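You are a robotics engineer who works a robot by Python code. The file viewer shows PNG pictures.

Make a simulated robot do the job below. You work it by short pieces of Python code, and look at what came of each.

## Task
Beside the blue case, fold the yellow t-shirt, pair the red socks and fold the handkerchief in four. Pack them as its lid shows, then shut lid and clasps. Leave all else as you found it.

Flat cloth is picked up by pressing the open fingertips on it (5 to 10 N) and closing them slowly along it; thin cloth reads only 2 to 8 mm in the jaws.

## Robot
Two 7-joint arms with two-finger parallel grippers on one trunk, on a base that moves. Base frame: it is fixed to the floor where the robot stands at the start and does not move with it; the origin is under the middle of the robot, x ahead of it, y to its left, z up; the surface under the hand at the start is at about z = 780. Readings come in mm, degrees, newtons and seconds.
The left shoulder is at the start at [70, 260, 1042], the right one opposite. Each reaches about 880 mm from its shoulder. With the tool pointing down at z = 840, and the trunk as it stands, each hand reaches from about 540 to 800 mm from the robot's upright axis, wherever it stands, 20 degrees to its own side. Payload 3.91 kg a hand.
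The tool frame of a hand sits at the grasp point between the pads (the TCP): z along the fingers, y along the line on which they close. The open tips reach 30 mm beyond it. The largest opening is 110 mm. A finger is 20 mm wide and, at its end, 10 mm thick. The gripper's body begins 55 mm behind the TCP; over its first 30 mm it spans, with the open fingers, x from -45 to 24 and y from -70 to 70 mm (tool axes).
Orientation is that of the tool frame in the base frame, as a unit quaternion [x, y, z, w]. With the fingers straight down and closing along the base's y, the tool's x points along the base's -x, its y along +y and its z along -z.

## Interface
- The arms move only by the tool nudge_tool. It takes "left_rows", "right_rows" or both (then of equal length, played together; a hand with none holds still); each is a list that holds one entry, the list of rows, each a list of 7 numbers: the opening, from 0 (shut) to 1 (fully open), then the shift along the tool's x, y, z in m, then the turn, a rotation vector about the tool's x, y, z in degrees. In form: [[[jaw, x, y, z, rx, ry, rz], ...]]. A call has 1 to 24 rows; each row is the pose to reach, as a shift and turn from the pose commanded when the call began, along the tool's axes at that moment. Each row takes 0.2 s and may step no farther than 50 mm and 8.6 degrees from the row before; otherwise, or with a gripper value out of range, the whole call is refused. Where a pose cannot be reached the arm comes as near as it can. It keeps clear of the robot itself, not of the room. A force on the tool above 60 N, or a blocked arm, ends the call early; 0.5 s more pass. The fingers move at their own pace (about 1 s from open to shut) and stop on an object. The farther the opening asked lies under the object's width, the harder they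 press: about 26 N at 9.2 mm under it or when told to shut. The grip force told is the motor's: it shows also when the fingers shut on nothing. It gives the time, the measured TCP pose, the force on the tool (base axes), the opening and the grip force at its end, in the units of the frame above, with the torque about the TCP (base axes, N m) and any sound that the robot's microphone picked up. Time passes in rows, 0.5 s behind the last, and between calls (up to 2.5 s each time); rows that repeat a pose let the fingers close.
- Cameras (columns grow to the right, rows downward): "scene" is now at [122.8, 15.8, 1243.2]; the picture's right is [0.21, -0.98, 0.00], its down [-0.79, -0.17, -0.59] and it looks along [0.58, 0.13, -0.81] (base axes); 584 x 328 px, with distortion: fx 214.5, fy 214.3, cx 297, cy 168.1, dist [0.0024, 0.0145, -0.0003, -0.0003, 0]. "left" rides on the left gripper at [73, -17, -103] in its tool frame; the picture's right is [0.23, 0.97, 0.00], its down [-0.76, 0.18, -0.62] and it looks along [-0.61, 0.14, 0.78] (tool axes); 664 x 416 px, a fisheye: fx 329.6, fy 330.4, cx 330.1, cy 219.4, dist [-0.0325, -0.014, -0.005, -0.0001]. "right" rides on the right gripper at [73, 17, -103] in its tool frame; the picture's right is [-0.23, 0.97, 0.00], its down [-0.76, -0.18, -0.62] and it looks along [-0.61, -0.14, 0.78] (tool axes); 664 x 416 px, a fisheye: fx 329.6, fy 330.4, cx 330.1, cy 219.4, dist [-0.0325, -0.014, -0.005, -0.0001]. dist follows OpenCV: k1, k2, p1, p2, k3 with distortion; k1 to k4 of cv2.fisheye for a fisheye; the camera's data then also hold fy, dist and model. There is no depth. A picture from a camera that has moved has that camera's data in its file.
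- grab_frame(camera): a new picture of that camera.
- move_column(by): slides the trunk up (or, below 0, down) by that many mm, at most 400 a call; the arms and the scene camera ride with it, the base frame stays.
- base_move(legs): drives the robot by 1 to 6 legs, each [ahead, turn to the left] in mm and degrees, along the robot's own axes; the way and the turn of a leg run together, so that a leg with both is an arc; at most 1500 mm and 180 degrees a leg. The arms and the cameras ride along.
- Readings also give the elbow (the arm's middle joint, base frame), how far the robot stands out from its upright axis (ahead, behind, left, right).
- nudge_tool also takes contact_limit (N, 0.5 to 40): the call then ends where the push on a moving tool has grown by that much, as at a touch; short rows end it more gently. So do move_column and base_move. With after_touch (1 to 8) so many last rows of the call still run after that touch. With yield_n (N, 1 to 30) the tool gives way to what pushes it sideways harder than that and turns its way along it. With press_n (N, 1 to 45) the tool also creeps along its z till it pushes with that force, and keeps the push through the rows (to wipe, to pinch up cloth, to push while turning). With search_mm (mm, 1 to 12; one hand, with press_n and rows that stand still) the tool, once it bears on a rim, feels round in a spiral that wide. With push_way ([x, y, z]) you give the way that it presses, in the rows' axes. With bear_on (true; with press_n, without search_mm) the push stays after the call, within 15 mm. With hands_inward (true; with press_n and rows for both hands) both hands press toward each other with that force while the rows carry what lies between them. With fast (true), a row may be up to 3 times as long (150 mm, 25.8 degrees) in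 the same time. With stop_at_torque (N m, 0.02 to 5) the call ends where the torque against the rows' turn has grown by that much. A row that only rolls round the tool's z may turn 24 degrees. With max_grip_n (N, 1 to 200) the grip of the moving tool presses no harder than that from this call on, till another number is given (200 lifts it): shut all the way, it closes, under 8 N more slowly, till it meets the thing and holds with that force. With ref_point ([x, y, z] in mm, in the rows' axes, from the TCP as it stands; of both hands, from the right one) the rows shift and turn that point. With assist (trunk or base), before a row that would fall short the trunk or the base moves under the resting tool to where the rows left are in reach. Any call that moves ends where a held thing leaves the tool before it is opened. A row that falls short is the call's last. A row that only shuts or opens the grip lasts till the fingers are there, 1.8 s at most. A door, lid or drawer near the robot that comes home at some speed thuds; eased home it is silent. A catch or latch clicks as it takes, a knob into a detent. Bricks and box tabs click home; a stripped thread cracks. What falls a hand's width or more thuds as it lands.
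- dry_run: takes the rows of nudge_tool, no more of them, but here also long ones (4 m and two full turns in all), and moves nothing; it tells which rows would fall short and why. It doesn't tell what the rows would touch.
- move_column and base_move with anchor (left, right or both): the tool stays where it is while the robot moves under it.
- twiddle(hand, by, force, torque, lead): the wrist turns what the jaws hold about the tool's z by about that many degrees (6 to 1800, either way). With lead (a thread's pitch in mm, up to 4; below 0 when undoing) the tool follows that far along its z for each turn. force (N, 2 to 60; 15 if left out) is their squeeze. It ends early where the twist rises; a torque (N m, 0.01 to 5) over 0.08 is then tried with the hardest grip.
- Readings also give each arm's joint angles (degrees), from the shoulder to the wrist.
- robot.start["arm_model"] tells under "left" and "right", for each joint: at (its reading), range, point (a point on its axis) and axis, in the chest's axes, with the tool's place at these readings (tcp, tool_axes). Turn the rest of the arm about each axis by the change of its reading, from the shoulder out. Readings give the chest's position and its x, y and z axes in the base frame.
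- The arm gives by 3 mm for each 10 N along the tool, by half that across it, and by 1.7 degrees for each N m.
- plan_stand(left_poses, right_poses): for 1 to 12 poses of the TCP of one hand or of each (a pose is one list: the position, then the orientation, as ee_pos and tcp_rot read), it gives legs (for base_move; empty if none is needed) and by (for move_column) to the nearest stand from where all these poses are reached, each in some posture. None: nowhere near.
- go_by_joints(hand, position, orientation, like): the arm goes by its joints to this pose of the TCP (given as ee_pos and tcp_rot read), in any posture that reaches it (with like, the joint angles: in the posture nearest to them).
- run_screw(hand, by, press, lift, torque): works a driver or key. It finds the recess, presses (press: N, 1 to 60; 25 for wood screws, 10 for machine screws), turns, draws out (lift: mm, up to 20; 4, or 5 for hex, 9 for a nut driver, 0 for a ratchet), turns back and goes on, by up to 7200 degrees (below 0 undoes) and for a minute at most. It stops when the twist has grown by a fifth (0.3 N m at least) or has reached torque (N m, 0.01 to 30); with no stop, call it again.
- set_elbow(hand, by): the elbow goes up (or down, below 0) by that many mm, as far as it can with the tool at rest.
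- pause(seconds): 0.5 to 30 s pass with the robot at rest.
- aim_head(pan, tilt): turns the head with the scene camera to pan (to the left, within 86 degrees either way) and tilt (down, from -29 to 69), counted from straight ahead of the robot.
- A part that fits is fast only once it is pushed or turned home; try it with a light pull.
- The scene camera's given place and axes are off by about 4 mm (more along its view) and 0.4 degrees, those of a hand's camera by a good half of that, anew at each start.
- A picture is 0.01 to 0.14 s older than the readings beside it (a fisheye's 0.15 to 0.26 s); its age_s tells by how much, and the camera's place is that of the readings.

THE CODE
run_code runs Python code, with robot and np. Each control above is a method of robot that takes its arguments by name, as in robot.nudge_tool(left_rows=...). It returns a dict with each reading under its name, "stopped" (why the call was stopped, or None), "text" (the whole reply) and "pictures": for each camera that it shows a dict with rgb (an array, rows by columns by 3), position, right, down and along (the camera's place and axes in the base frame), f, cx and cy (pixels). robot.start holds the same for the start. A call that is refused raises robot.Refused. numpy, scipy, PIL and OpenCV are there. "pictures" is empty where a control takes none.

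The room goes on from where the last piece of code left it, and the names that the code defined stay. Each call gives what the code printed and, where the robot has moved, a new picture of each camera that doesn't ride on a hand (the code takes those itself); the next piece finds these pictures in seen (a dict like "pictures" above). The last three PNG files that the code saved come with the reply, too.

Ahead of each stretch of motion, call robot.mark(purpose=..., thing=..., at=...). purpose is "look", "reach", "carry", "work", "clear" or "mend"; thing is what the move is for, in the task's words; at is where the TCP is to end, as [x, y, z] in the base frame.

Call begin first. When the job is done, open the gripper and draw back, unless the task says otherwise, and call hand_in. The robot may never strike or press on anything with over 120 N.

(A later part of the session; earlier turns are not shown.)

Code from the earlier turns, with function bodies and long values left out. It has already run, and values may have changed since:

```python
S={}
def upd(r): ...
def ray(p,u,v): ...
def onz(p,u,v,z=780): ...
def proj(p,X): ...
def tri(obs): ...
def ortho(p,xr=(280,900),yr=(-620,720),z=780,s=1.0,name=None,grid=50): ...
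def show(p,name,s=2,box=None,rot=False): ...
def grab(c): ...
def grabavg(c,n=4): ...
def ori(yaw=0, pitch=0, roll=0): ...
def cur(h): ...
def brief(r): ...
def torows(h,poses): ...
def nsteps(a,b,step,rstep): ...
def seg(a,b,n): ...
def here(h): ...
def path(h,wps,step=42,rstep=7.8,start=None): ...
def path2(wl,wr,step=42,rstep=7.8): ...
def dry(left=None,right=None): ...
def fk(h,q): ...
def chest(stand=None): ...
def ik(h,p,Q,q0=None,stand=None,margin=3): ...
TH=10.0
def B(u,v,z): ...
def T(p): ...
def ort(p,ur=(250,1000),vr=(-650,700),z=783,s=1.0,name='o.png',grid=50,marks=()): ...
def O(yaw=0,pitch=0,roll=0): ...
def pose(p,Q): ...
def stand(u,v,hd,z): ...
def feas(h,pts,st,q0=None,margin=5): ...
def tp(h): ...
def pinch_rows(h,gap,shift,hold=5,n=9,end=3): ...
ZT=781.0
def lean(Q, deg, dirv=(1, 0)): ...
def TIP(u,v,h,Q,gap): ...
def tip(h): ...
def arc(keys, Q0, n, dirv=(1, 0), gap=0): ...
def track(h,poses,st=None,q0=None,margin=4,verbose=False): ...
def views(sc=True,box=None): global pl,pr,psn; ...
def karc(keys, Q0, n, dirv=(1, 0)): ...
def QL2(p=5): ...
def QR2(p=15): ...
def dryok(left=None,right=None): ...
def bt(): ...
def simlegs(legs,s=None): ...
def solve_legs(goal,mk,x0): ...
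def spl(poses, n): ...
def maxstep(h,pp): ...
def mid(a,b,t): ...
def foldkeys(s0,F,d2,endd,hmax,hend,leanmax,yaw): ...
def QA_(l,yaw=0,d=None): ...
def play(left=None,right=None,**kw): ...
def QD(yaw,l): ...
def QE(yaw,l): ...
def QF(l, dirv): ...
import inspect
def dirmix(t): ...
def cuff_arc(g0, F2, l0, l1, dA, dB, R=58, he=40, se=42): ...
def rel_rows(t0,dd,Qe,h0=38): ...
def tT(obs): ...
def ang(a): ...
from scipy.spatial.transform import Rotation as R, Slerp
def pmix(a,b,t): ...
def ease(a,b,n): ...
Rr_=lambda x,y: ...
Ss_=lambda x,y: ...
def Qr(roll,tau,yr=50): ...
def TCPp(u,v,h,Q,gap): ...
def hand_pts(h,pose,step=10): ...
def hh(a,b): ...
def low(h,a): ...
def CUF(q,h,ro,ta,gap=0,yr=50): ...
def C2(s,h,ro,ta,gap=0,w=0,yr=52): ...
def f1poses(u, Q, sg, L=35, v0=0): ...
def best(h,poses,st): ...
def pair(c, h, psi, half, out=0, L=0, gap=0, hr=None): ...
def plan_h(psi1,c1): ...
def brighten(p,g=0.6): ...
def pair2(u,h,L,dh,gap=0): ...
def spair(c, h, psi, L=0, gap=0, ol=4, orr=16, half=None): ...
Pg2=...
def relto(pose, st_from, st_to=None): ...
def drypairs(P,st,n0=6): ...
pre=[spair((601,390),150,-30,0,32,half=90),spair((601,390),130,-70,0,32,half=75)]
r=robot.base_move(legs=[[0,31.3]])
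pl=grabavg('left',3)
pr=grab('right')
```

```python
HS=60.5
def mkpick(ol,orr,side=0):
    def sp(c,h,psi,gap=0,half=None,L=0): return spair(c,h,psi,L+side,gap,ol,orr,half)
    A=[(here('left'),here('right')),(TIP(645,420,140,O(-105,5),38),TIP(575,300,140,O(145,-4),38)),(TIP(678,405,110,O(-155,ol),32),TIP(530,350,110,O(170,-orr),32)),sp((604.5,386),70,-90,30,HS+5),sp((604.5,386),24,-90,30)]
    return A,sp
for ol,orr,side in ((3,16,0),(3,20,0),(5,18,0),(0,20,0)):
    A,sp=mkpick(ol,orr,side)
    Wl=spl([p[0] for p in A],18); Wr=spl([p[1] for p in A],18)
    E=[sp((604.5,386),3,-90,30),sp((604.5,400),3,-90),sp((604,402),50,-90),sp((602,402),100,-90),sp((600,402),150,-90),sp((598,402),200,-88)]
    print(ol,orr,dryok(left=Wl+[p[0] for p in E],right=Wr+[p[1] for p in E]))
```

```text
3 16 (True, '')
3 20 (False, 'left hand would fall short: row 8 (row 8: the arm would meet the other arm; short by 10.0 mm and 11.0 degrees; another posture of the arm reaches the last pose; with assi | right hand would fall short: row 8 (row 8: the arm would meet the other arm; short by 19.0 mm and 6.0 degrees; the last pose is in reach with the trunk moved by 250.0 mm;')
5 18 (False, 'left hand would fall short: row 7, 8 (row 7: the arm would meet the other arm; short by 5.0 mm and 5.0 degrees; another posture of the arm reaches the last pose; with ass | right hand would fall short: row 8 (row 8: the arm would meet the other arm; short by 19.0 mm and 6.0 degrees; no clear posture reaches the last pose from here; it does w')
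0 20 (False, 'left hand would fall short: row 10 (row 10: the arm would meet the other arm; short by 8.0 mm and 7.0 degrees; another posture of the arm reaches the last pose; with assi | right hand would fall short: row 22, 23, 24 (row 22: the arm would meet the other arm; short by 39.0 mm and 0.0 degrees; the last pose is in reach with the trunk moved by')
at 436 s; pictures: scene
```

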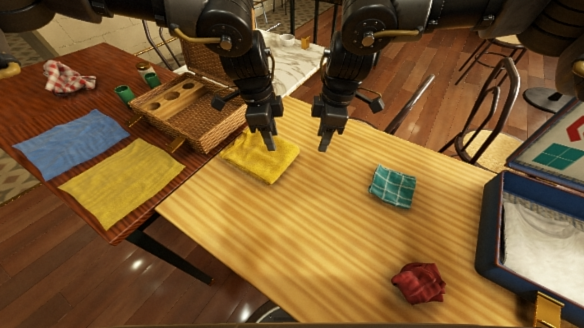

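```python
def mkpick(ol,orr,side=0,dz=0):
    def sp(c,h,psi,gap=0,half=None,L=0): return spair(c,h,psi,L+side,gap,ol,orr,half)
    A=[(here('left'),here('right')),(TIP(650,440,140,O(-105,5),38),TIP(585,280,135,O(145,-4),38)),(TIP(690,430,110,O(-155,ol),32),TIP(535,320,100,O(170,-orr+3),32)),(TIP(676,395,70,O(-178,ol),30),TIP(538,370,62,O(179,-orr),30)),sp((604.5,386),24,-90,30)]
    return A,sp
for ol,orr,side in ((3,16,0),(3,13,0),(3,19,0),(6,14,0),(1,16,0)):
    A,sp=mkpick(ol,orr,side)
    Wl=spl([p[0] for p in A],16); Wr=spl([p[1] for p in A],16)
    E=[sp((604.5,386),3,-90,30),sp((604.5,400),3,-90),sp((604,402),50,-88),sp((602,402),100,-82),sp((600,402),150,-74),sp((598,402),200,-62),sp((596,400),245,-45),sp((590,390),280,-25)]
    print(ol,orr,dryok(left=Wl+[p[0] for p in E],right=Wr+[p[1] for p in E]))
```

```text
3 16 (False, 'left hand would fall short: row 8 (row 8: the arm would meet the other arm; short by 13.0 mm and 13.0 degrees; another posture of the arm reaches the last pose; with assi | right hand would fall short: row 8 (row 8: the arm would meet the other arm; short by 16.0 mm and 4.0 degrees; another posture of the arm reaches the last pose; with assi')
3 13 (True, '')
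3 19 (True, '')
6 14 (False, 'left hand would fall short: row 7, 8, 9, 10 (row 7: the arm would meet the other arm; short by 6.0 mm and 6.0 degrees; another posture of the arm reaches the last pose; w | right hand would fall short: row 7, 8 (row 7: the arm would meet the other arm; short by 11.0 mm and 3.0 degrees; another posture of the arm reaches the last pose; with a')
1 16 (False, "left hand would fall short: row 12, 13, 14, 15, 16, 17, 18 (row 12: the arm would meet the other arm; short by 11.0 mm and 2.0 degrees; another posture of the arm reaches | right hand would fall short: row 12 (row 12: the arm would meet the robot's body; short by 8.0 mm and 1.0 degrees; another posture of the arm reaches the last pose; with ")
at 436 s; pictures: scene
```

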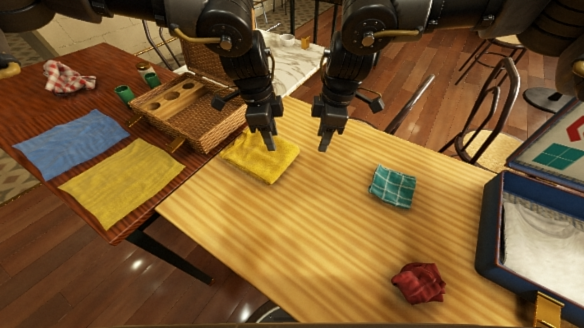

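```python
A,sp=mkpick(3,13)
Wl=spl([p[0] for p in A],16); Wr=spl([p[1] for p in A],16)
robot.mark(purpose='reach',thing="yellow t-shirt: fold end",at=[float(x) for x in Wl[-1][0]])
r=play(left=Wl,right=Wr)
print(tip('left'),tip('right'))
E=[sp((604.5,386),3,-90,30),sp((604.5,400),3,-90),sp((604,402),50,-88),sp((602,402),100,-82),sp((600,402),150,-74),sp((598,402),200,-62),sp((596,400),245,-45),sp((590,390),280,-25)]
print(dryok(left=[p[0] for p in E],right=[p[1] for p in E]))
views()
```

```text
t=439.1 stopped=None
 left p=[602.4, 545.8, 927.3] q=[0.932, 0.362, -0.025, 0.012] F=[0.0, -0.3, -0.4] gap=31.6 grip=0.1 J=[110.0, -16.4, -147.0, 47.8, -48.1, 57.0, -15.3]
 right p=[469.1, 404.8, 914.6] q=[0.996, -0.02, 0.082, 0.002] F=[-0.1, -0.3, 0.3] gap=31.9 grip=0.1 J=[113.9, -8.5, -111.7, 101.1, -69.5, 14.3, 62.6]
  >left hand out of reach, approached as far as the arm can: row 16 (row 16: the arm would meet the other arm; short by 7.0 mm and 8.0 degrees)
  >right hand out of reach, approached as far as the arm can: row 16 (row 16: the arm would meet the other arm; short by 7.0 mm and 2.0 degrees)
  >left joints allow a turn about the tool's z of: [150.0, 0.0]
  >right joints allow a turn about the tool's z of: [0.0, 0.0]
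[686.7 431.9 116.3] [537.1 316.1 104. ]
(False, 'left hand would fall short: row 1 (row 1: the arm would meet the other arm; short by 115.0 mm and 30.0 degrees; another posture of the arm reaches the last pose; with ass | right hand would fall short: row 1 (row 1: the arm would meet the other arm; short by 114.0 mm and 12.0 degrees; the last pose is in reach with the trunk moved by -100.0 ')
at 439 s; pictures: scene, left.png, right.png, scene.png
```

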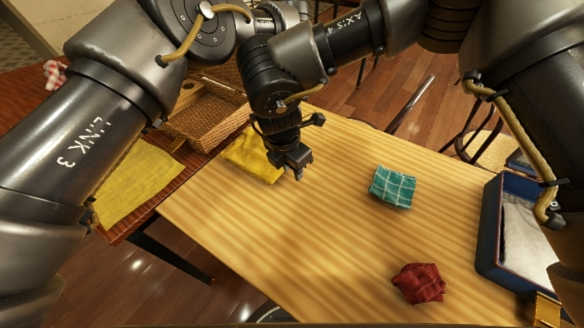

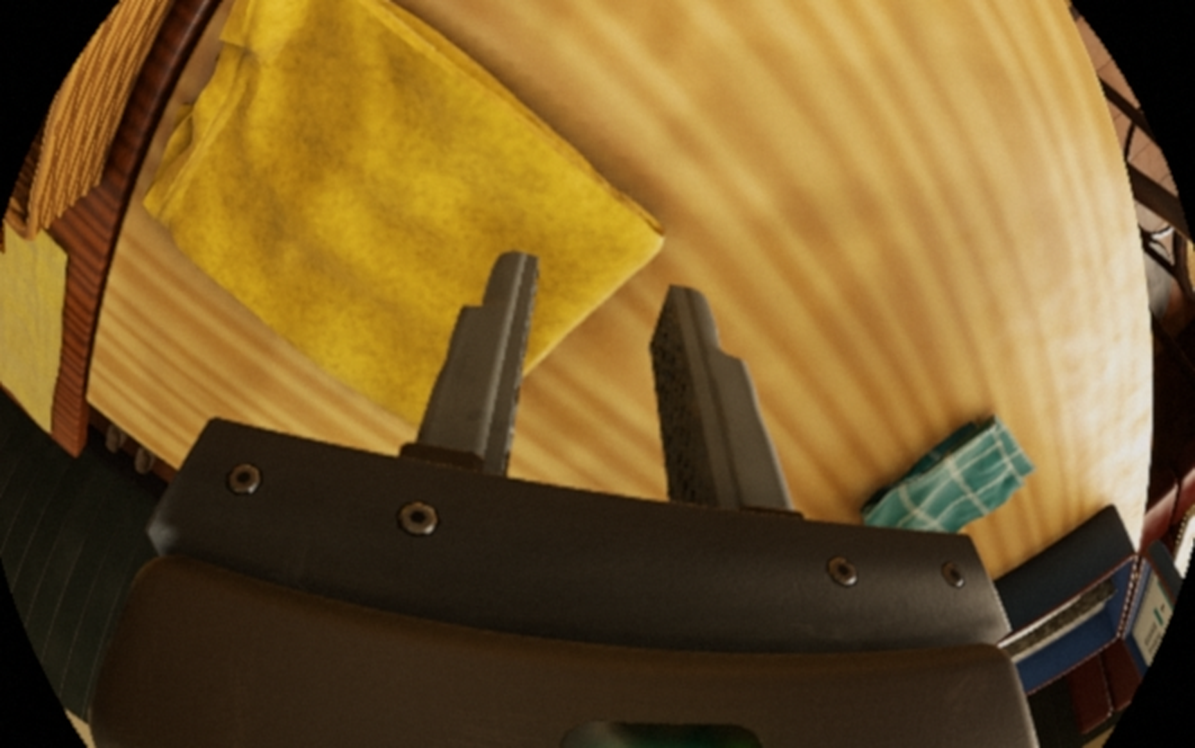

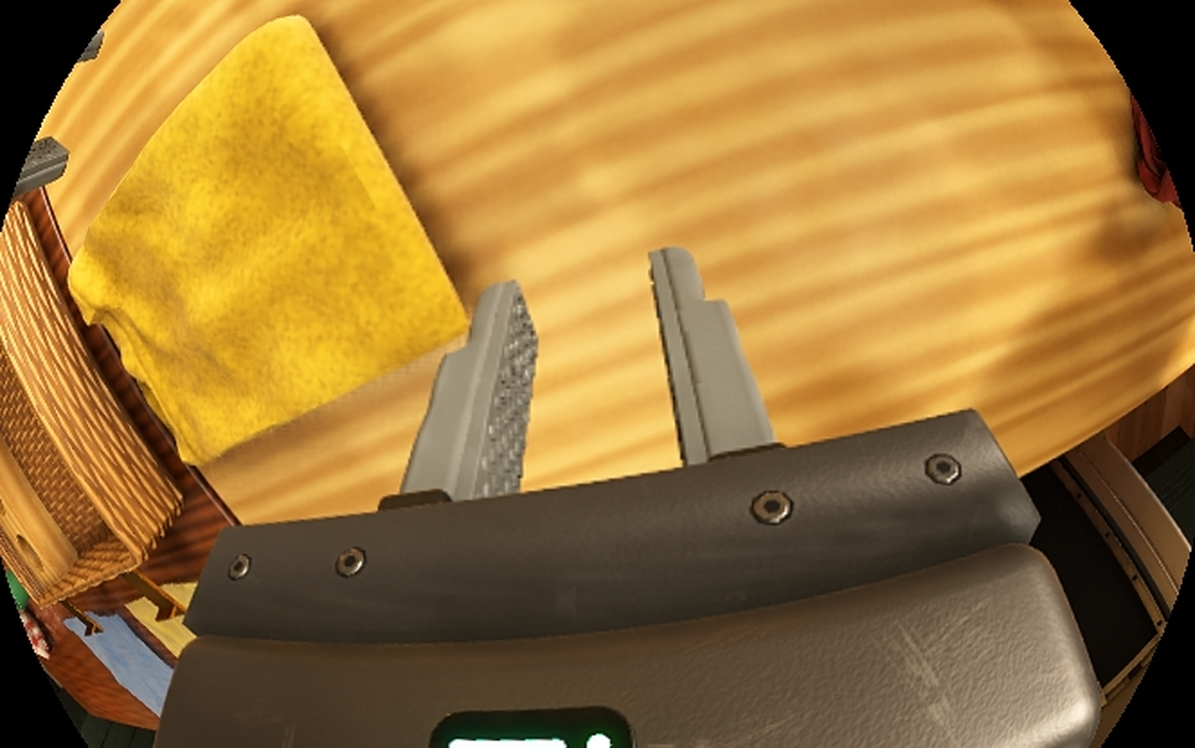

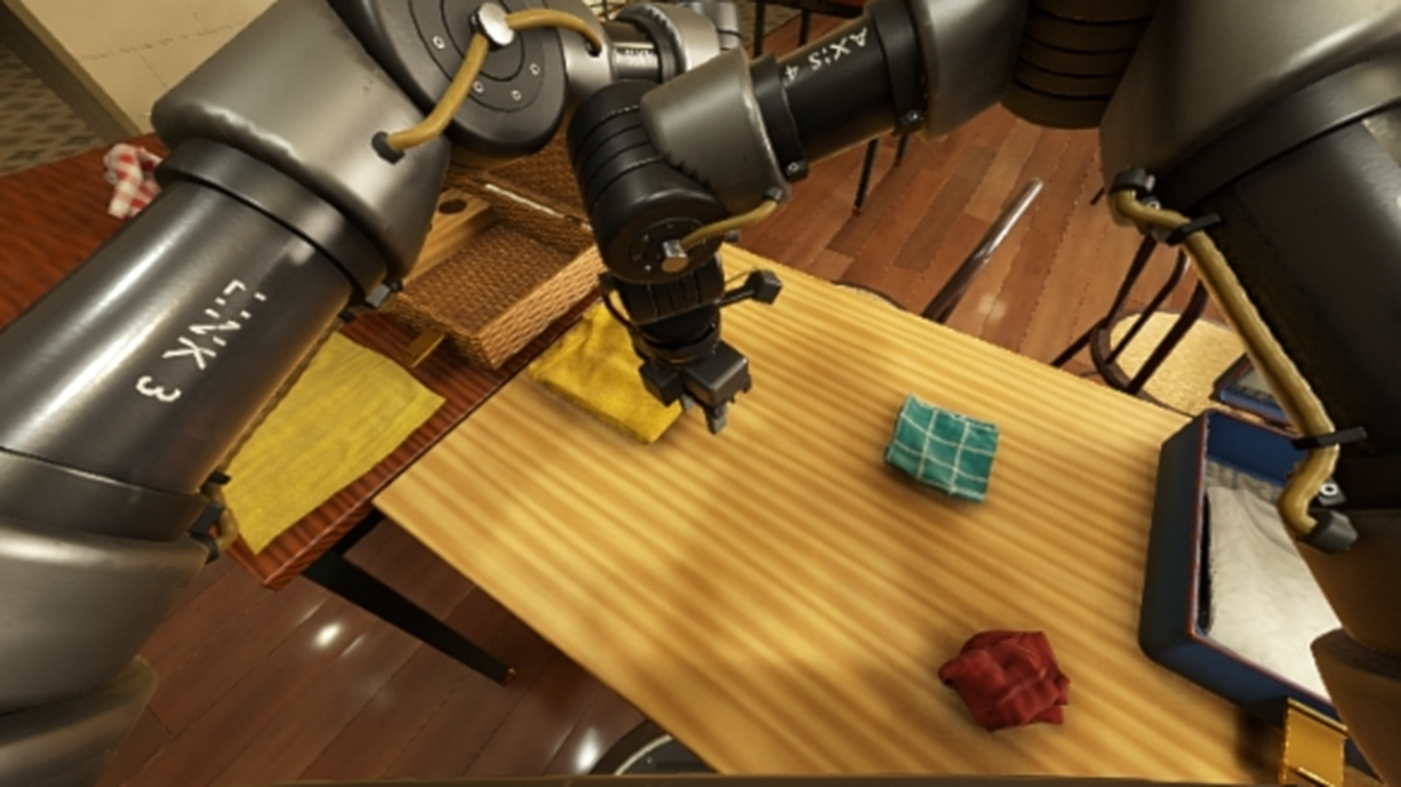

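```python
print(T(np.array(S['left_elbow'])),T(np.array(S['right_elbow'])))
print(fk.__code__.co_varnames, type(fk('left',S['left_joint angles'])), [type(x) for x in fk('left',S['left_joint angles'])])
AMl=robot.start['arm_model']
def joints_world(h,q,st=None):
    m=AMl[h]; pts=np.array(m['point']+[m['tcp']],float); ax_=np.array(m['axis'],float)
    for i in range(7):
        Rj=R.from_rotvec(np.radians(q[i]-m['at'][i])*ax_[i]/np.linalg.norm(ax_[i]))
        pts[i+1:]=pts[i]+Rj.apply(pts[i+1:]-pts[i]); 
        if i<6: ax_[i+1:]=Rj.apply(ax_[i+1:])
    if st is None: st=bt()
    off=R.from_euler('z',-(bt()[2]+TH),degrees=True).apply(np.array(S['chest position'])-B(bt()[0],bt()[1],0))
    return R.from_euler('z',st[2],degrees=True).apply(pts+off)+[st[0],st[1],0]
print(np.round(joints_world('left',S['left_joint angles']))); print(np.round(joints_world('right',S['right_joint angles'])))
def segd(a,b,c,d):
    t=np.linspace(0,1,25)[:,None]; P=a+(b-a)*t; Q_=c+(d-c)*t
    return np.linalg.norm(P[:,None]-Q_[None],axis=2).min()
def armdist(ql,qr,st=None):
    L=joints_world('left',ql,st); Rr=joints_world('right',qr,st)
    return min(segd(L[i],L[i+1],Rr[j],Rr[j+1]) for i in range(2,6) for j in range(2,6))
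print(armdist(S['left_joint angles'],S['right_joint angles']))
a,b=sp((604.5,393),3,-90,30)
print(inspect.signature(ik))
rr=ik('right',b[0],b[1],np.array(S['right_joint angles'])); print(rr)
for j3 in (-147,-135,-120,-105,-95):
    q0=np.array(S['left_joint angles'],float); q0[2]=j3; q0[4]=-48-(j3+147)*0.7
    rl=ik('left',a[0],a[1],q0); print(j3,rl)
```

```text
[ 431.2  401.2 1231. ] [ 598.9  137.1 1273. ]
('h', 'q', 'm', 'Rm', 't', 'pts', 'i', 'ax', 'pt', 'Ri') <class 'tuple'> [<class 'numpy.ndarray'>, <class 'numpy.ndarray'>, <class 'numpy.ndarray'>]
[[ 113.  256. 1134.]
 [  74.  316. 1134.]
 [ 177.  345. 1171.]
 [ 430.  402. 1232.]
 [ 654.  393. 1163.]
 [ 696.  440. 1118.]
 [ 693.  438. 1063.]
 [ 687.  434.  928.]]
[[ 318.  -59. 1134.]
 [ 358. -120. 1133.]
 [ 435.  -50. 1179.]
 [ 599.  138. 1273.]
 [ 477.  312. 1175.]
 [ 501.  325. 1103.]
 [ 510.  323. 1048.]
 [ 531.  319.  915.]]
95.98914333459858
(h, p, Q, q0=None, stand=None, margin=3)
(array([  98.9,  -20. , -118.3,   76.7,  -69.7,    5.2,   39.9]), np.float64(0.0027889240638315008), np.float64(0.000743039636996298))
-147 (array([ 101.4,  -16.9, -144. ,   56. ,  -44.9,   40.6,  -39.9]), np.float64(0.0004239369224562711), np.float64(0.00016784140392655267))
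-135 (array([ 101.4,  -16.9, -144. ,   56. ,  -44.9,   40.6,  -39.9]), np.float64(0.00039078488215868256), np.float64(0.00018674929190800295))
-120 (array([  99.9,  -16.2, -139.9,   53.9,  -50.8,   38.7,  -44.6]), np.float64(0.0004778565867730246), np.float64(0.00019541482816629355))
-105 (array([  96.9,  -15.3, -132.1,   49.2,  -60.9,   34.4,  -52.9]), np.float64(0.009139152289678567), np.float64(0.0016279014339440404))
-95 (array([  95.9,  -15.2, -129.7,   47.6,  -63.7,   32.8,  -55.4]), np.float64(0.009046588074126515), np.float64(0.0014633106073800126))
at 439 s; pictures: none, as the robot has not moved
```

```python
Pt=[sp((604.5,386),24,-90,30),sp((604.5,400),3,-90),sp((602,410),100,-88),sp((598,410),200,-75),sp((590,400),280,-30)]
for ub,vb,hd in ((110,200,18),(100,240,14),(90,270,11),(80,300,8),(80,330,4),(110,300,8),(120,260,12)):
    st=stand(ub,vb,hd,1134); ql=np.array([105,0,-125,70,-60,25,-20.]); qr=np.array([100,0,-118,90,-70,5,20.]); out=[]
    for a,b in Pt:
        ql,e1,e2=ik('left',a[0],a[1],ql,st); qr,f1,f2=ik('right',b[0],b[1],qr,st)
        out.append((round(armdist(ql,qr,(ub,vb,hd))),round(e1+f1)))
        if len(out)==2: qq=(ql.round(),qr.round())
    print(ub,vb,hd,out,qq)
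```

```text
110 200 18 [(97, 0), (98, 0), (98, 0), (111, 0), (150, 0)] (array([ 100.,  -10., -131.,   62.,  -56.,   30.,  -32.]), array([  98.,  -15., -115.,   90.,  -70.,   -3.,   33.]))
100 240 14 [(104, 0), (106, 0), (108, 0), (122, 0), (154, 0)] (array([ 100.,  -10., -130.,   62.,  -57.,   29.,  -28.]), array([  99.,  -14., -115.,   94.,  -70.,   -4.,   31.]))
90 270 11 [(106, 0), (108, 0), (112, 0), (126, 0), (156, 0)] (array([  99.,  -10., -130.,   61.,  -58.,   29.,  -26.]), array([  99.,  -12., -115.,   95.,  -69.,   -5.,   28.]))
80 300 8 [(107, 0), (109, 0), (115, 0), (129, 0), (157, 0)] (array([  99.,  -10., -130.,   59.,  -58.,   30.,  -24.]), array([  99.,  -11., -115.,   97.,  -68.,   -6.,   25.]))
80 330 4 [(119, 0), (121, 0), (129, 0), (140, 0), (162, 0)] (array([  99.,   -7., -127.,   63.,  -59.,   27.,  -20.]), array([  99.,  -11., -115.,   98.,  -67.,   -7.,   22.]))
110 300 8 [(129, 0), (130, 0), (137, 0), (146, 0), (164, 0)] (array([ 100.,   -6., -125.,   70.,  -59.,   24.,  -19.]), array([  99.,  -12., -114.,  102.,  -69.,   -7.,   31.]))
120 260 12 [(125, 0), (126, 0), (131, 0), (141, 0), (161, 0)] (array([ 100.,   -6., -126.,   71.,  -58.,   24.,  -22.]), array([  99.,  -14., -114.,   99.,  -70.,   -6.,   34.]))
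at 439 s; pictures: none, as the robot has not moved
```

```python
for ub,vb,hd in ((185,75,32),(185,110,28),(180,150,24),(175,190,19),(160,220,16),(160,260,11),(150,290,8),(160,220,20),(175,190,23)):
    st=stand(ub,vb,hd,1134); ql=np.array([105,0,-125,70,-60,25,-20.]); qr=np.array([100,0,-118,90,-70,5,20.]); out=[]
    for a,b in Pt:
        ql,e1,e2=ik('left',a[0],a[1],ql,st); qr,f1,f2=ik('right',b[0],b[1],qr,st)
        out.append((round(armdist(ql,qr,(ub,vb,hd))),round(e1+f1)))
        if len(out)==2: qq=(ql.round(),qr.round())
    print(ub,vb,hd,out,qq)
```

```text
185 75 32 [(88, 0), (84, 0), (81, 0), (85, 0), (143, 0)] (array([ 101.,  -10., -133.,   67.,  -54.,   29.,  -42.]), array([  93.,  -20., -108.,   77.,  -81.,   -4.,   39.]))
185 110 28 [(106, 0), (103, 0), (102, 0), (112, 0), (150, 0)] (array([ 102.,   -6., -129.,   74.,  -55.,   24.,  -36.]), array([  93.,  -20., -107.,   83.,  -81.,   -5.,   41.]))
180 150 24 [(118, 0), (118, 0), (120, 0), (129, 0), (155, 0)] (array([ 102.,   -5., -127.,   78.,  -56.,   22.,  -30.]), array([  97.,  -20., -111.,   91.,  -75.,   -3.,   45.]))
175 190 19 [(130, 0), (131, 0), (137, 0), (144, 0), (160, 0)] (array([ 102.,   -2., -125.,   83.,  -57.,   19.,  -23.]), array([  98.,  -20., -112.,   96.,  -74.,   -4.,   44.]))
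160 220 16 [(132, 0), (133, 0), (140, 0), (147, 0), (162, 0)] (array([ 101.,   -3., -125.,   81.,  -58.,   19.,  -21.]), array([  99.,  -18., -113.,   99.,  -72.,   -5.,   42.]))
160 260 11 [(142, 0), (143, 0), (152, 0), (156, 0), (167, 0)] (array([ 101.,   -1., -123.,   85.,  -59.,   17.,  -15.]), array([  99.,  -18., -113.,  103.,  -72.,   -7.,   41.]))
150 290 8 [(144, 0), (146, 0), (155, 0), (158, 0), (167, 0)] (array([ 101.,   -1., -123.,   84.,  -59.,   17.,  -12.]), array([  99.,  -16., -113.,  105.,  -71.,   -8.,   39.]))
160 220 20 [(117, 0), (118, 0), (128, 0), (139, 0), (159, 0)] (array([ 101.,   -9., -125.,   75.,  -58.,   22.,  -24.]), array([  99.,  -15., -113.,  103.,  -73.,   -6.,   47.]))
175 190 23 [(115, 0), (116, 0), (124, 0), (136, 0), (157, 0)] (array([ 101.,   -8., -125.,   77.,  -57.,   22.,  -26.]), array([  99.,  -16., -113.,  100.,  -73.,   -5.,   49.]))
at 439 s; pictures: none, as the robot has not moved
```

```python
stG=(135,265,11)
a,b=sp((604.5,386),165,-90,30,HS+5)
a=relto(a,stG); b=relto(b,stG); print(T(a[0]),T(b[0]))
hl,hr=here('left'),here('right')
mR=pmix(hr,b,0.6); mR=(mR[0]+B(-15,-35,0),mR[1],mR[2])
mL=pmix(hl,a,0.3); mL=(mL[0]+[0,0,25],mL[1],mL[2])
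Wl=spl([hl,mL,a],10); Wr=spl([hr,mR,b],10)
ok=dryok(left=Wl,right=Wr); print(ok)
legs=solve_legs(stG,lambda x:[[15,x[0]],[x[1],0],[15,x[2]]],[60,200,-80]); print(legs)
```

```text
[605.1 372.1 976. ] [476.1 319.7 975.2]
(False, 'right hand would fall short: row 1 (row 1: the arm would meet the other arm; short by 20.0 mm and 5.0 degrees; another posture of the arm reaches the last pose; with assi')
[[15.0, 66.8], [185.5, 0.0], [15.0, -88.9]]
at 439 s; pictures: scene
```

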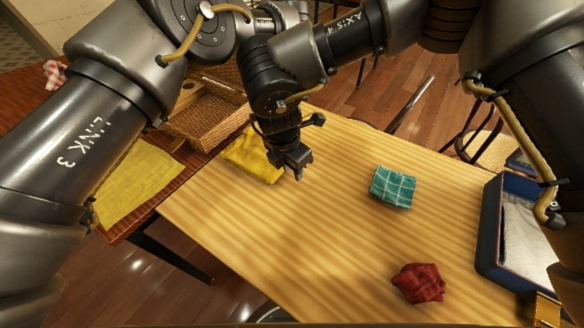

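```python
mR=pmix(hr,b,0.25); mR=(mR[0]+B(-5,-40,-15),mR[1],mR[2])
mR2=pmix(hr,b,0.7); mR2=(mR2[0]+B(-10,-35,0),mR2[1],mR2[2])
mL=pmix(hl,a,0.15); mL=(mL[0]+[0,0,22],mL[1],mL[2])
mL2=pmix(hl,a,0.65); mL2=(mL2[0]+[0,0,22],mL2[1],mL2[2])
Wl=spl([hl,mL,mL2,a],9); Wr=spl([hr,mR,mR2,b],9)
ok=dryok(left=Wl,right=Wr); print(ok)
if ok[0]:
    robot.mark(purpose='mend',thing="yellow t-shirt: take a stand from where both hands reach its fold end",at=[float(x) for x in B(665,386,ZT+195)])
    r=play(left=Wl,right=Wr)
    print(armdist(S['left_joint angles'],S['right_joint angles']),tip('left'),tip('right'),S['stands out'],T(np.array(S['left_elbow'])))
```

```text
(True, '')
t=441.4 stopped=None
 left p=[531.0, 471.6, 976.3] q=[0.961, 0.276, -0.023, 0.008] F=[-0.4, 0.1, -0.3] gap=31.6 grip=0.0 J=[120.4, -4.4, -122.9, 80.7, -60.4, 38.1, -15.6]
 right p=[412.7, 396.9, 974.9] q=[0.954, 0.275, 0.11, -0.032] F=[-0.2, -0.6, 0.0] gap=28.9 grip=0.1 J=[123.8, -10.5, -104.4, 110.9, -67.8, 14.0, 41.6]
  >left joints allow a turn about the tool's z of: [170.0, -190.0]
  >right joints allow a turn about the tool's z of: [130.0, -210.0]
140.25227594226848 [603.5 371.6 165.3] [481.7 321.8 164.7] [650.0, 280.0, 320.0, 330.0] [ 383.   450.3 1307. ]
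at 441 s; pictures: scene
```

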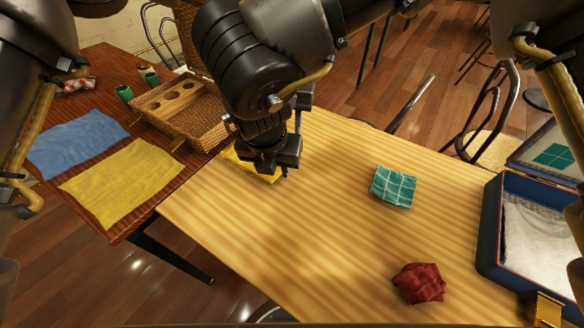

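```python
def mast_u(legs,s=None):
    s=np.array(bt() if s is None else s,float); m=-1e9; hs=[]
    for a_,t_ in legs:
        for k in range(20):
            h2=s[2]+t_/40; s[0]+=a_/20*np.cos(np.radians(h2)); s[1]+=a_/20*np.sin(np.radians(h2)); s[2]+=t_/20
            c,sn=np.cos(np.radians(s[2])),np.sin(np.radians(s[2]))
            m=max(m,max(s[0]+x*c-y*sn for x in (-280,-50) for y in (-120,120)))
        hs.append(s.round().copy())
    return round(m),hs
legs=solve_legs(stG,lambda x:[[-75,x[0]],[x[1],0],[25,x[2]]],[50,250,-70]); print(legs,mast_u(legs))
if mast_u(legs)[0]<255:
    r=robot.base_move(legs=legs); upd(r); brief(r); print(bt(),tip('left'),tip('right'))
    A=[(here('left'),here('right')),sp((604.5,386),90,-90,30,HS+3),sp((604.5,386),24,-90,30)]
    Wl=spl([p[0] for p in A],7); Wr=spl([p[1] for p in A],7)
    E=[sp((604.5,386),3,-90,30),sp((604.5,400),3,-90),sp((604,404),50,-89),sp((602,410),100,-86),sp((600,412),150,-80),sp((598,412),200,-70),sp((596,405),245,-55),sp((590,390),280,-30)]
    print(dryok(left=Wl+[p[0] for p in E],right=Wr+[p[1] for p in E]))
    pl=grab('left'); pr=grab('right')
    ort(pl,(480,730),(340,640),795,3.4,'a.png',grid=20); ort(pr,(480,730),(340,640),795,3.4,'b.png',grid=20)
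```

```text
[[-75.0, 56.6], [252.3, 0.0], [25.0, -78.7]] (240, [array([119.,  -5.,  90.]), array([120., 247.,  90.]), array([135., 265.,  11.])])
t=449.2 stopped=None
 left p=[598.2, 498.5, 976.4] q=[0.996, 0.085, -0.024, 0.003] F=[-0.1, 0.0, -0.2] gap=31.6 grip=0.1 J=[120.4, -4.5, -122.9, 80.5, -60.5, 38.2, -15.7]
 right p=[460.7, 473.6, 975.6] q=[0.99, 0.086, 0.114, -0.011] F=[-0.4, -0.3, 0.1] gap=28.9 grip=0.2 J=[123.8, -10.4, -104.3, 111.1, -67.9, 13.9, 41.6]
[143.6 266.   10.5] [674.2 387.  165.4] [542.8 386.5 165.4]
(True, '')
at 449 s; pictures: scene, a.png, b.png
```

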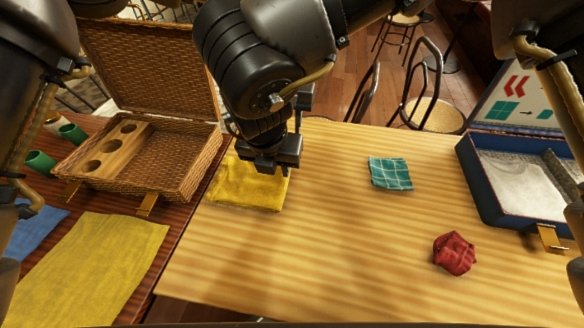

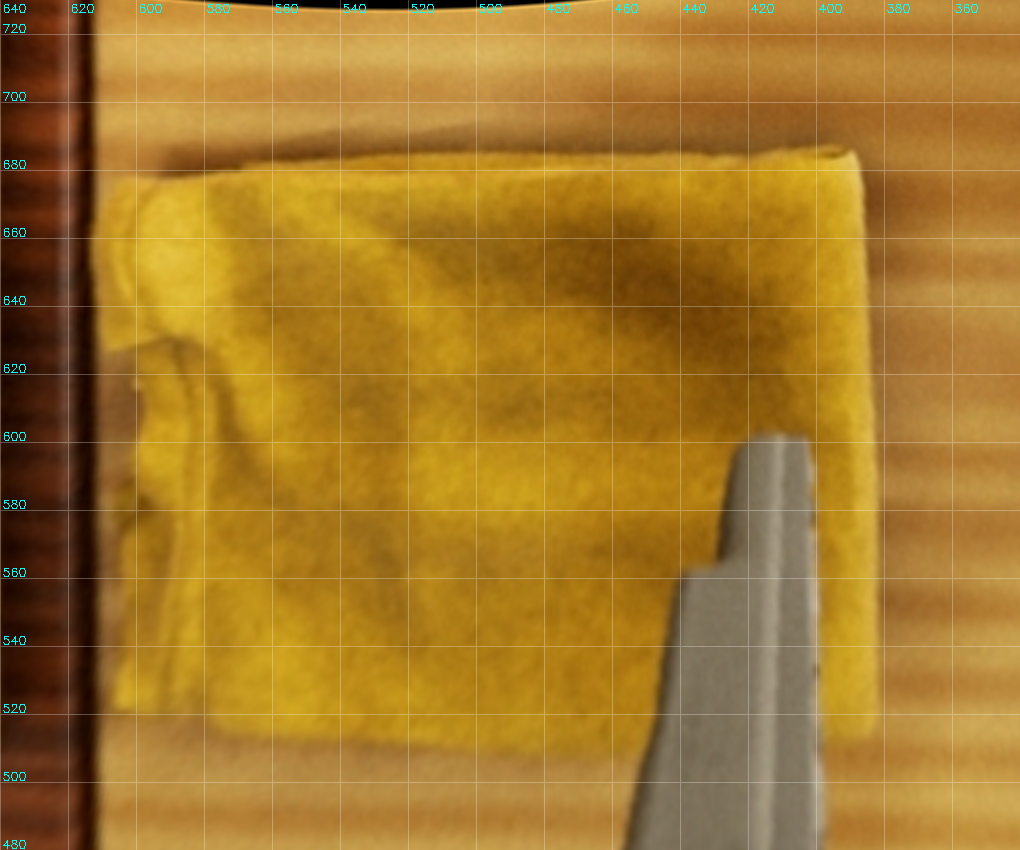

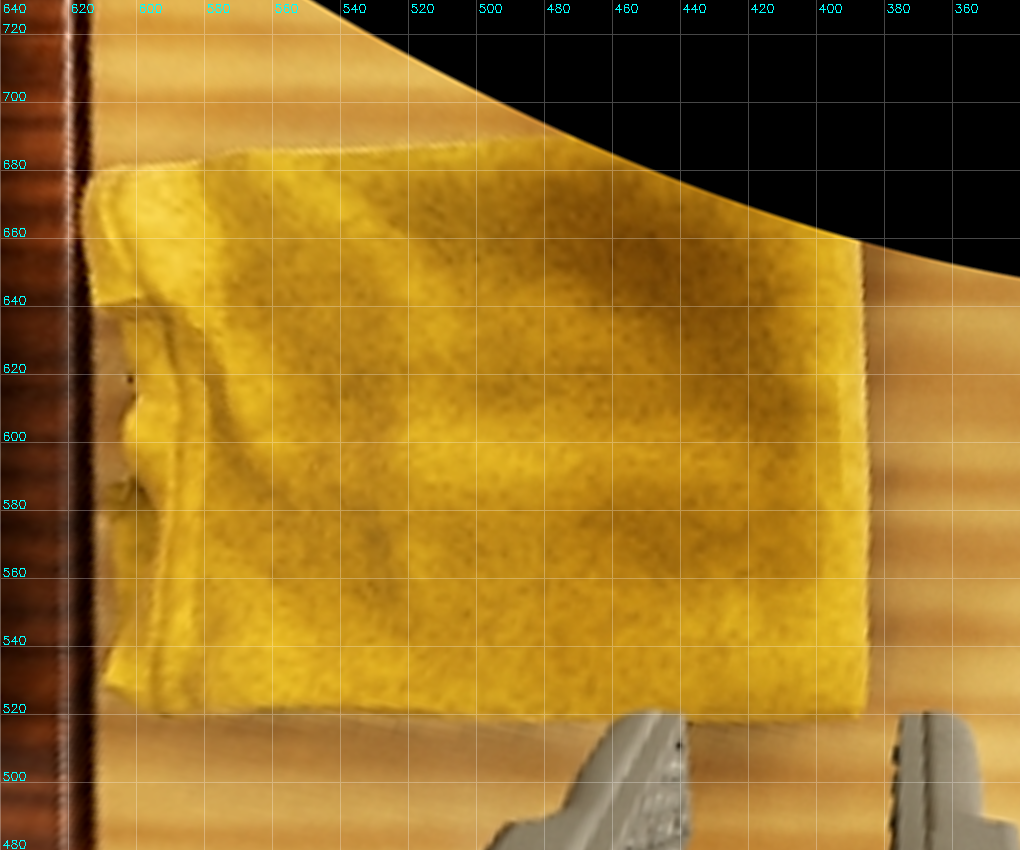

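```python
A=[(here('left'),here('right')),sp((602.5,390),90,-89,30,HS+3),sp((602.5,390),14,-89,30)]
Wl=spl([p[0] for p in A],7); Wr=spl([p[1] for p in A],7)
ok=dryok(left=Wl,right=Wr); print(ok)
if ok[0]:
    robot.mark(purpose='reach',thing="yellow t-shirt: fold end",at=[float(x) for x in Wl[-1][0]])
    r=play(left=Wl,right=Wr)
    print(tip('left'),tip('right'))
    pl=grab('left'); pr=grab('right')
    show(pl,'a.png',1.8); show(pr,'b.png',1.8)
```

```text
(True, '')
t=451.0 stopped=None
 left p=[586.4, 500.8, 824.3] q=[0.995, 0.095, -0.026, 0.002] F=[-0.1, 0.2, 0.6] gap=31.6 grip=0.0 J=[104.1, -4.4, -126.6, 81.8, -54.8, 21.9, -12.4]
 right p=[460.6, 475.8, 824.4] q=[0.989, 0.096, 0.114, -0.011] F=[0.1, -0.5, 0.9] gap=28.9 grip=0.1 J=[104.0, -15.7, -115.7, 106.7, -66.6, -5.2, 40.4]
  >left joints allow a turn about the tool's z of: [170.0, -190.0]
  >right joints allow a turn about the tool's z of: [130.0, -140.0]
[662.9 391.4  13.3] [543.  388.7  14.2]
at 451 s; pictures: scene, a.png, b.png
```

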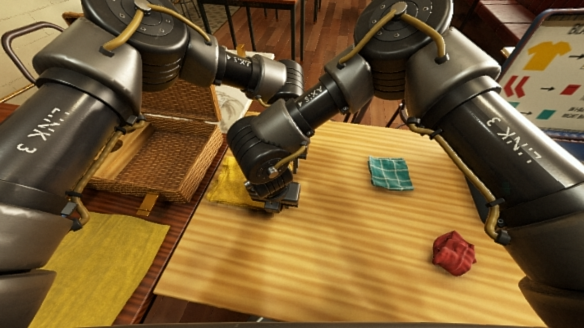

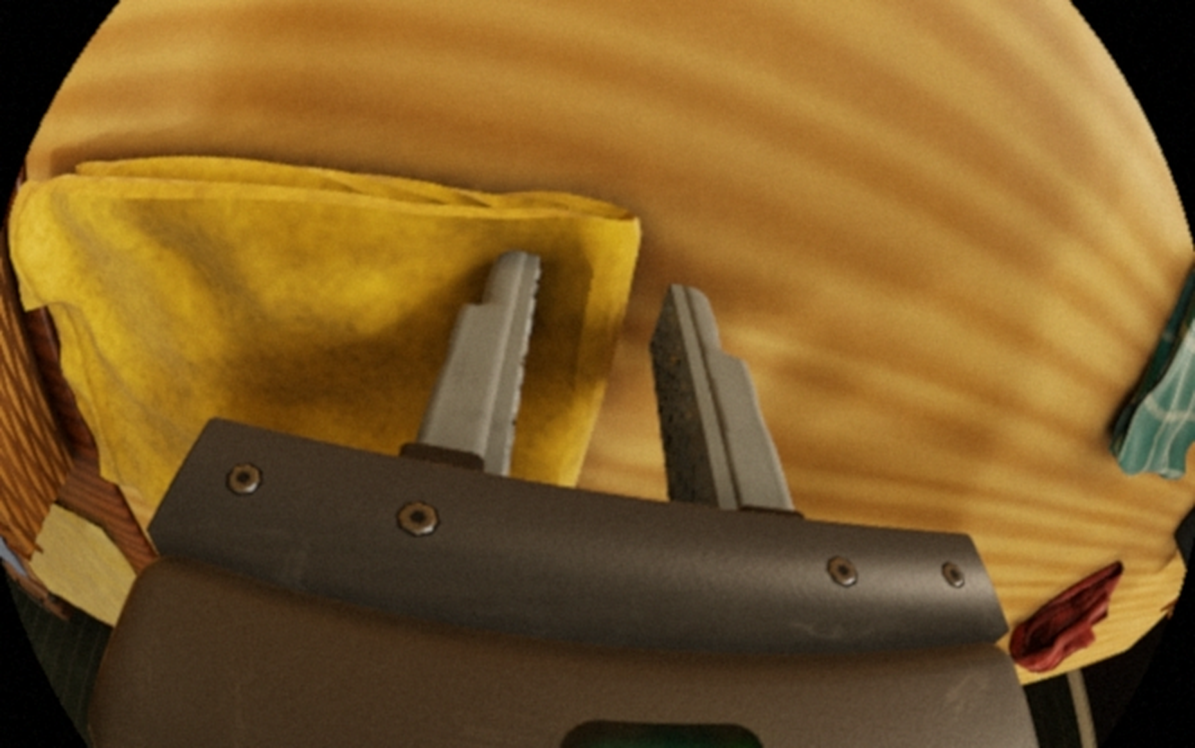

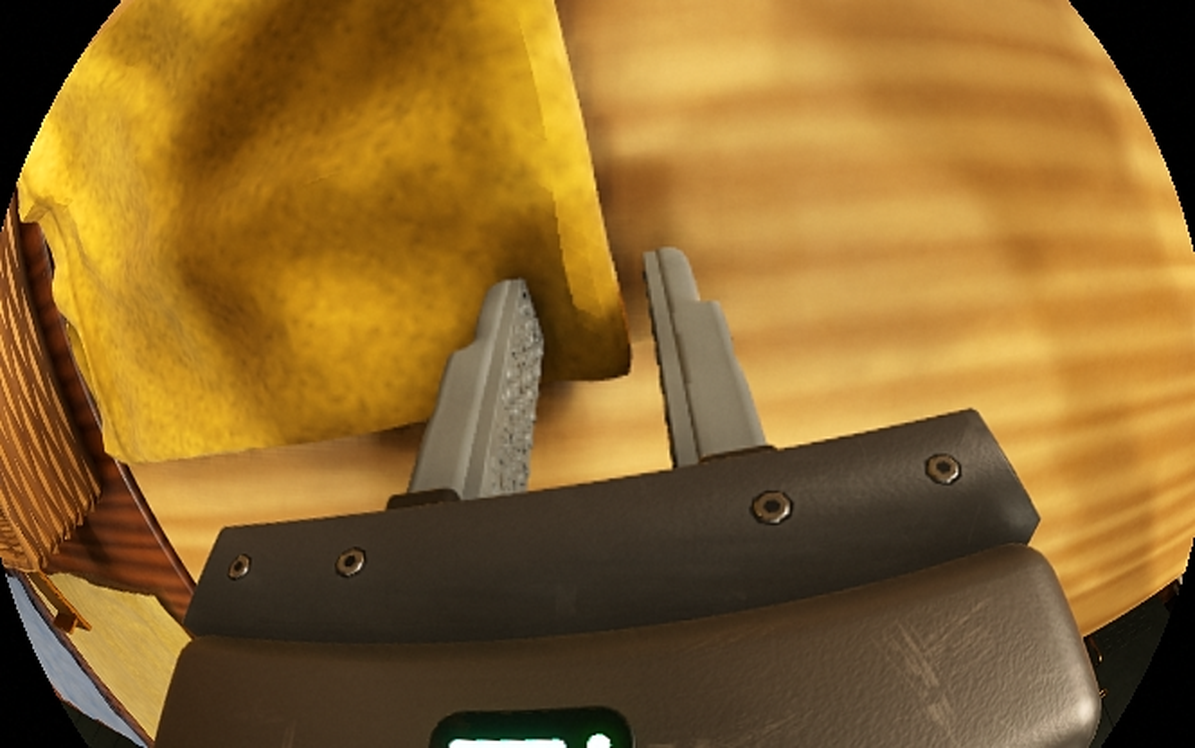

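```python
a,b=sp((602.5,390.5),9,-89,30,None,-7)
r=play(left=[pmix(here('left'),a,0.5),a],right=[pmix(here('right'),b,0.5),b])
r=play(left=pinch_rows('left',30,(0,12),hold=4,n=8),right=pinch_rows('right',30,(0,12),hold=4,n=8),press_n=6)
print(tip('left'),tip('right'))
pl=grab('left'); pr=grab('right')
show(pl,'a.png',1.8); show(pr,'b.png',1.8)
```

```text
t=452.0 stopped=None
 left p=[586.9, 497.5, 820.8] q=[0.993, 0.1, -0.033, -0.058] F=[-0.3, -0.4, 1.5] gap=31.6 grip=0.1 J=[103.6, -10.0, -128.0, 77.2, -60.8, 23.2, -12.4]
 right p=[459.8, 473.0, 818.9] q=[0.988, 0.089, 0.107, -0.069] F=[0.4, -0.3, 1.7] gap=29.1 grip=0.1 J=[102.3, -11.4, -115.7, 111.5, -62.9, -12.8, 41.3]
  >left joints allow a turn about the tool's z of: [170.0, -190.0]
  >right joints allow a turn about the tool's z of: [130.0, -210.0]
t=455.4 stopped=None
 left p=[584.8, 508.1, 818.2] q=[0.993, 0.1, -0.035, -0.057] F=[-0.5, -2.0, 5.5] gap=6.6 grip=16.7 J=[103.3, -8.6, -128.3, 78.0, -60.4, 22.6, -13.1]
 right p=[458.8, 484.0, 817.8] q=[0.988, 0.087, 0.107, -0.073] F=[1.3, -1.4, 8.0] gap=6.1 grip=17.5 J=[101.8, -12.4, -115.4, 109.2, -62.9, -12.4, 40.5]
  >left joints allow a turn about the tool's z of: [170.0, -190.0]
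  >right joints allow a turn about the tool's z of: [130.0, -180.0]
[662.3 402.4   7.5] [542.6 400.8   7.8]
at 456 s; pictures: scene, a.png, b.png
```

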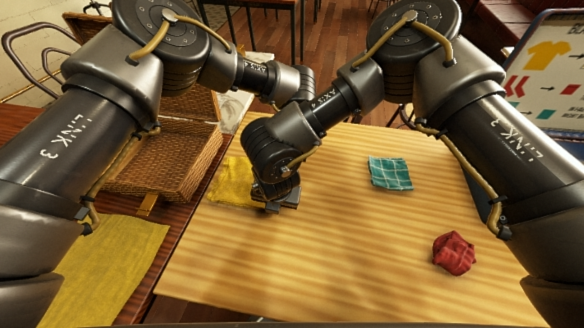

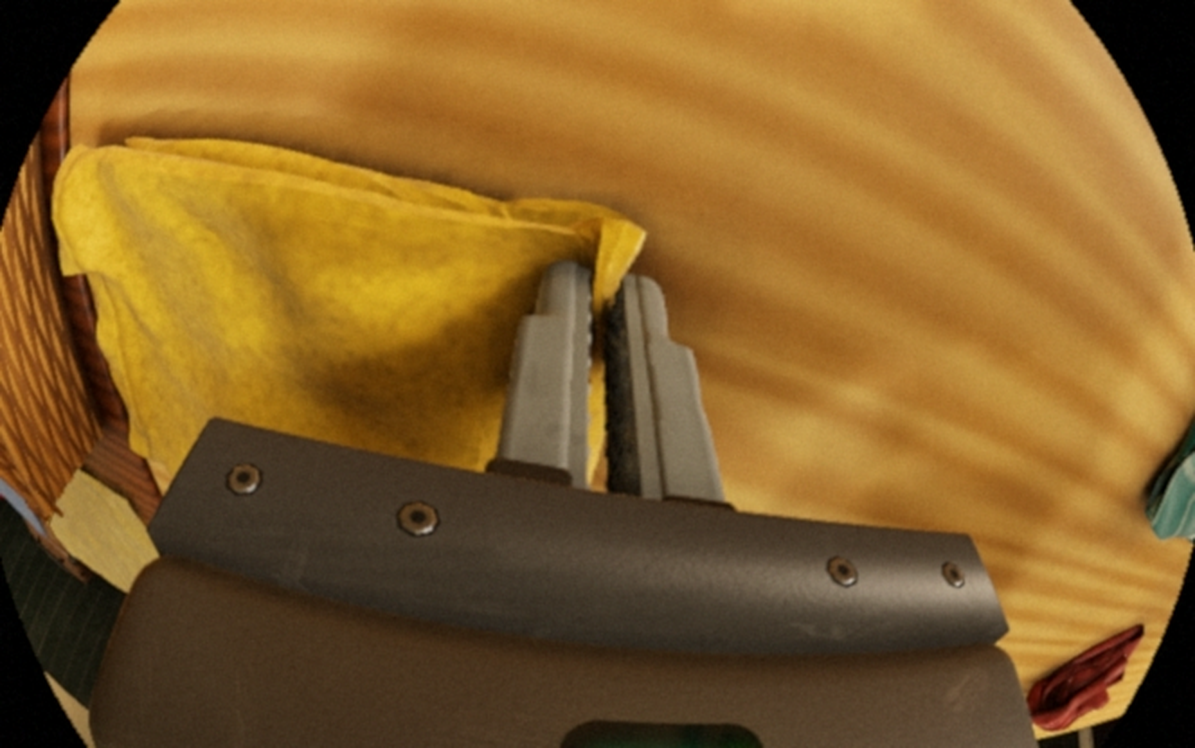

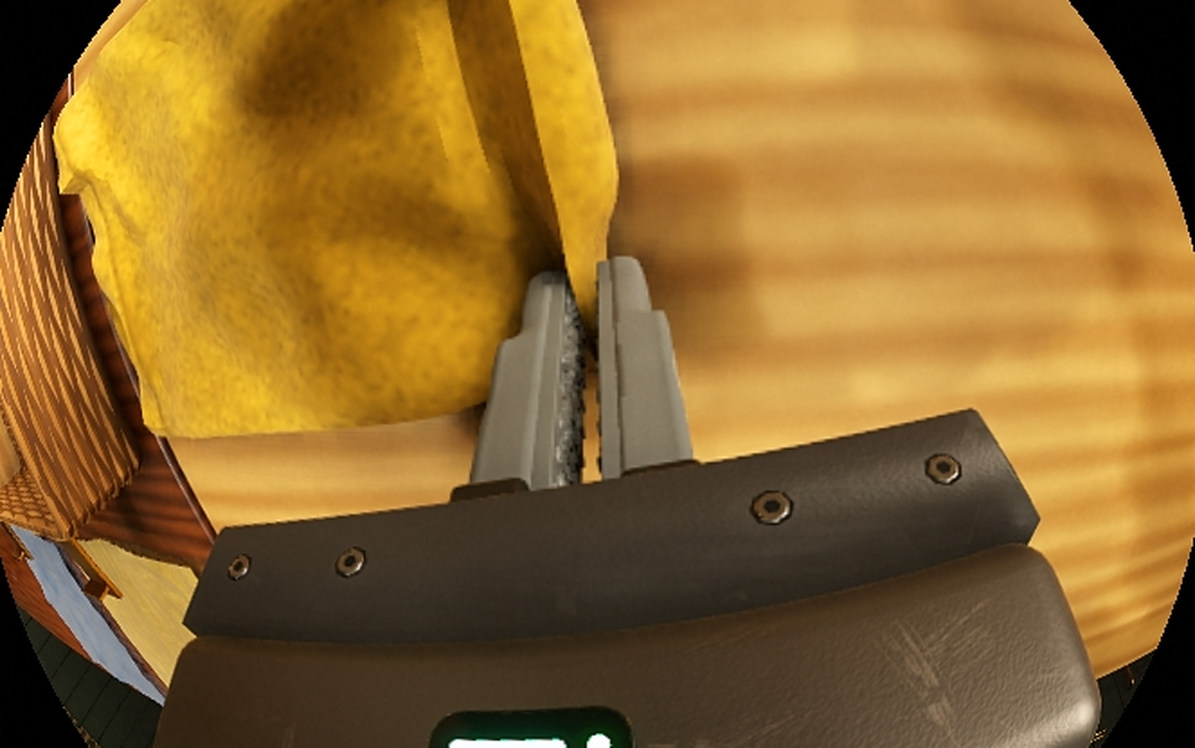

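```python
print(S['clock'],bt(),tip('left'),tip('right'),S['left_finger_gap'],S['right_finger_gap'],S['left_gripper_force'],S['right_gripper_force'])
tl,tr=tip('left'),tip('right'); HS=np.linalg.norm(tl[:2]-tr[:2])/2; print(HS)
P=[(here('left'),here('right')),sp((602.5,408),55,-89,0,None,-5),sp((602,420),130,-86,0,None,0),sp((600,425),205,-78,0,None,0),sp((597,415),265,-62,0,None,0)]
Wl=spl([p[0] for p in P],12); Wr=spl([p[1] for p in P],12)
print(dryok(left=Wl,right=Wr))
```

```text
455.4 [143.6 266.   10.6] [662.3 402.4   7.5] [542.6 400.8   7.8] 6.6 6.1 16.7 17.5
59.864604249026904
(True, '')
at 458 s; pictures: scene
```

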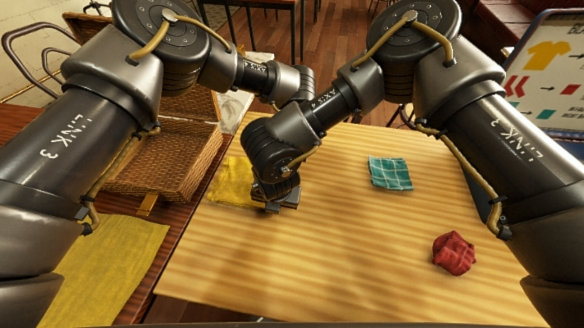

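```python
robot.mark(purpose='carry',thing="yellow t-shirt: lift it by the fold end",at=[float(x) for x in Wl[-1][0]])
r=play(left=Wl[:5],right=Wr[:5])
print(tip('left'),tip('right'))
pl=grab('left'); pr=grab('right'); ps=grabavg('scene',3)
show(pl,'a.png',1.8); show(pr,'b.png',1.8); show(ps,'c.png',6,(180,110,340,230))
```

```text
t=460.7 stopped=None
 left p=[579.9, 529.1, 911.5] q=[0.994, 0.11, -0.026, -0.008] F=[-0.6, -0.4, -0.5] gap=5.4 grip=25.8 J=[111.2, 1.4, -118.4, 85.7, -65.7, 25.6, -14.6]
 right p=[455.3, 502.0, 911.6] q=[0.988, 0.106, 0.109, -0.021] F=[0.3, -0.1, -0.1] gap=6.1 grip=17.4 J=[113.2, -14.7, -106.2, 105.4, -69.9, 5.3, 37.9]
  >left joints allow a turn about the tool's z of: [170.0, -190.0]
  >right joints allow a turn about the tool's z of: [130.0, -150.0]
[661.4 420.9 100.5] [542.1 416.1 101.3]
at 461 s; pictures: scene, a.png, b.png, c.png
```

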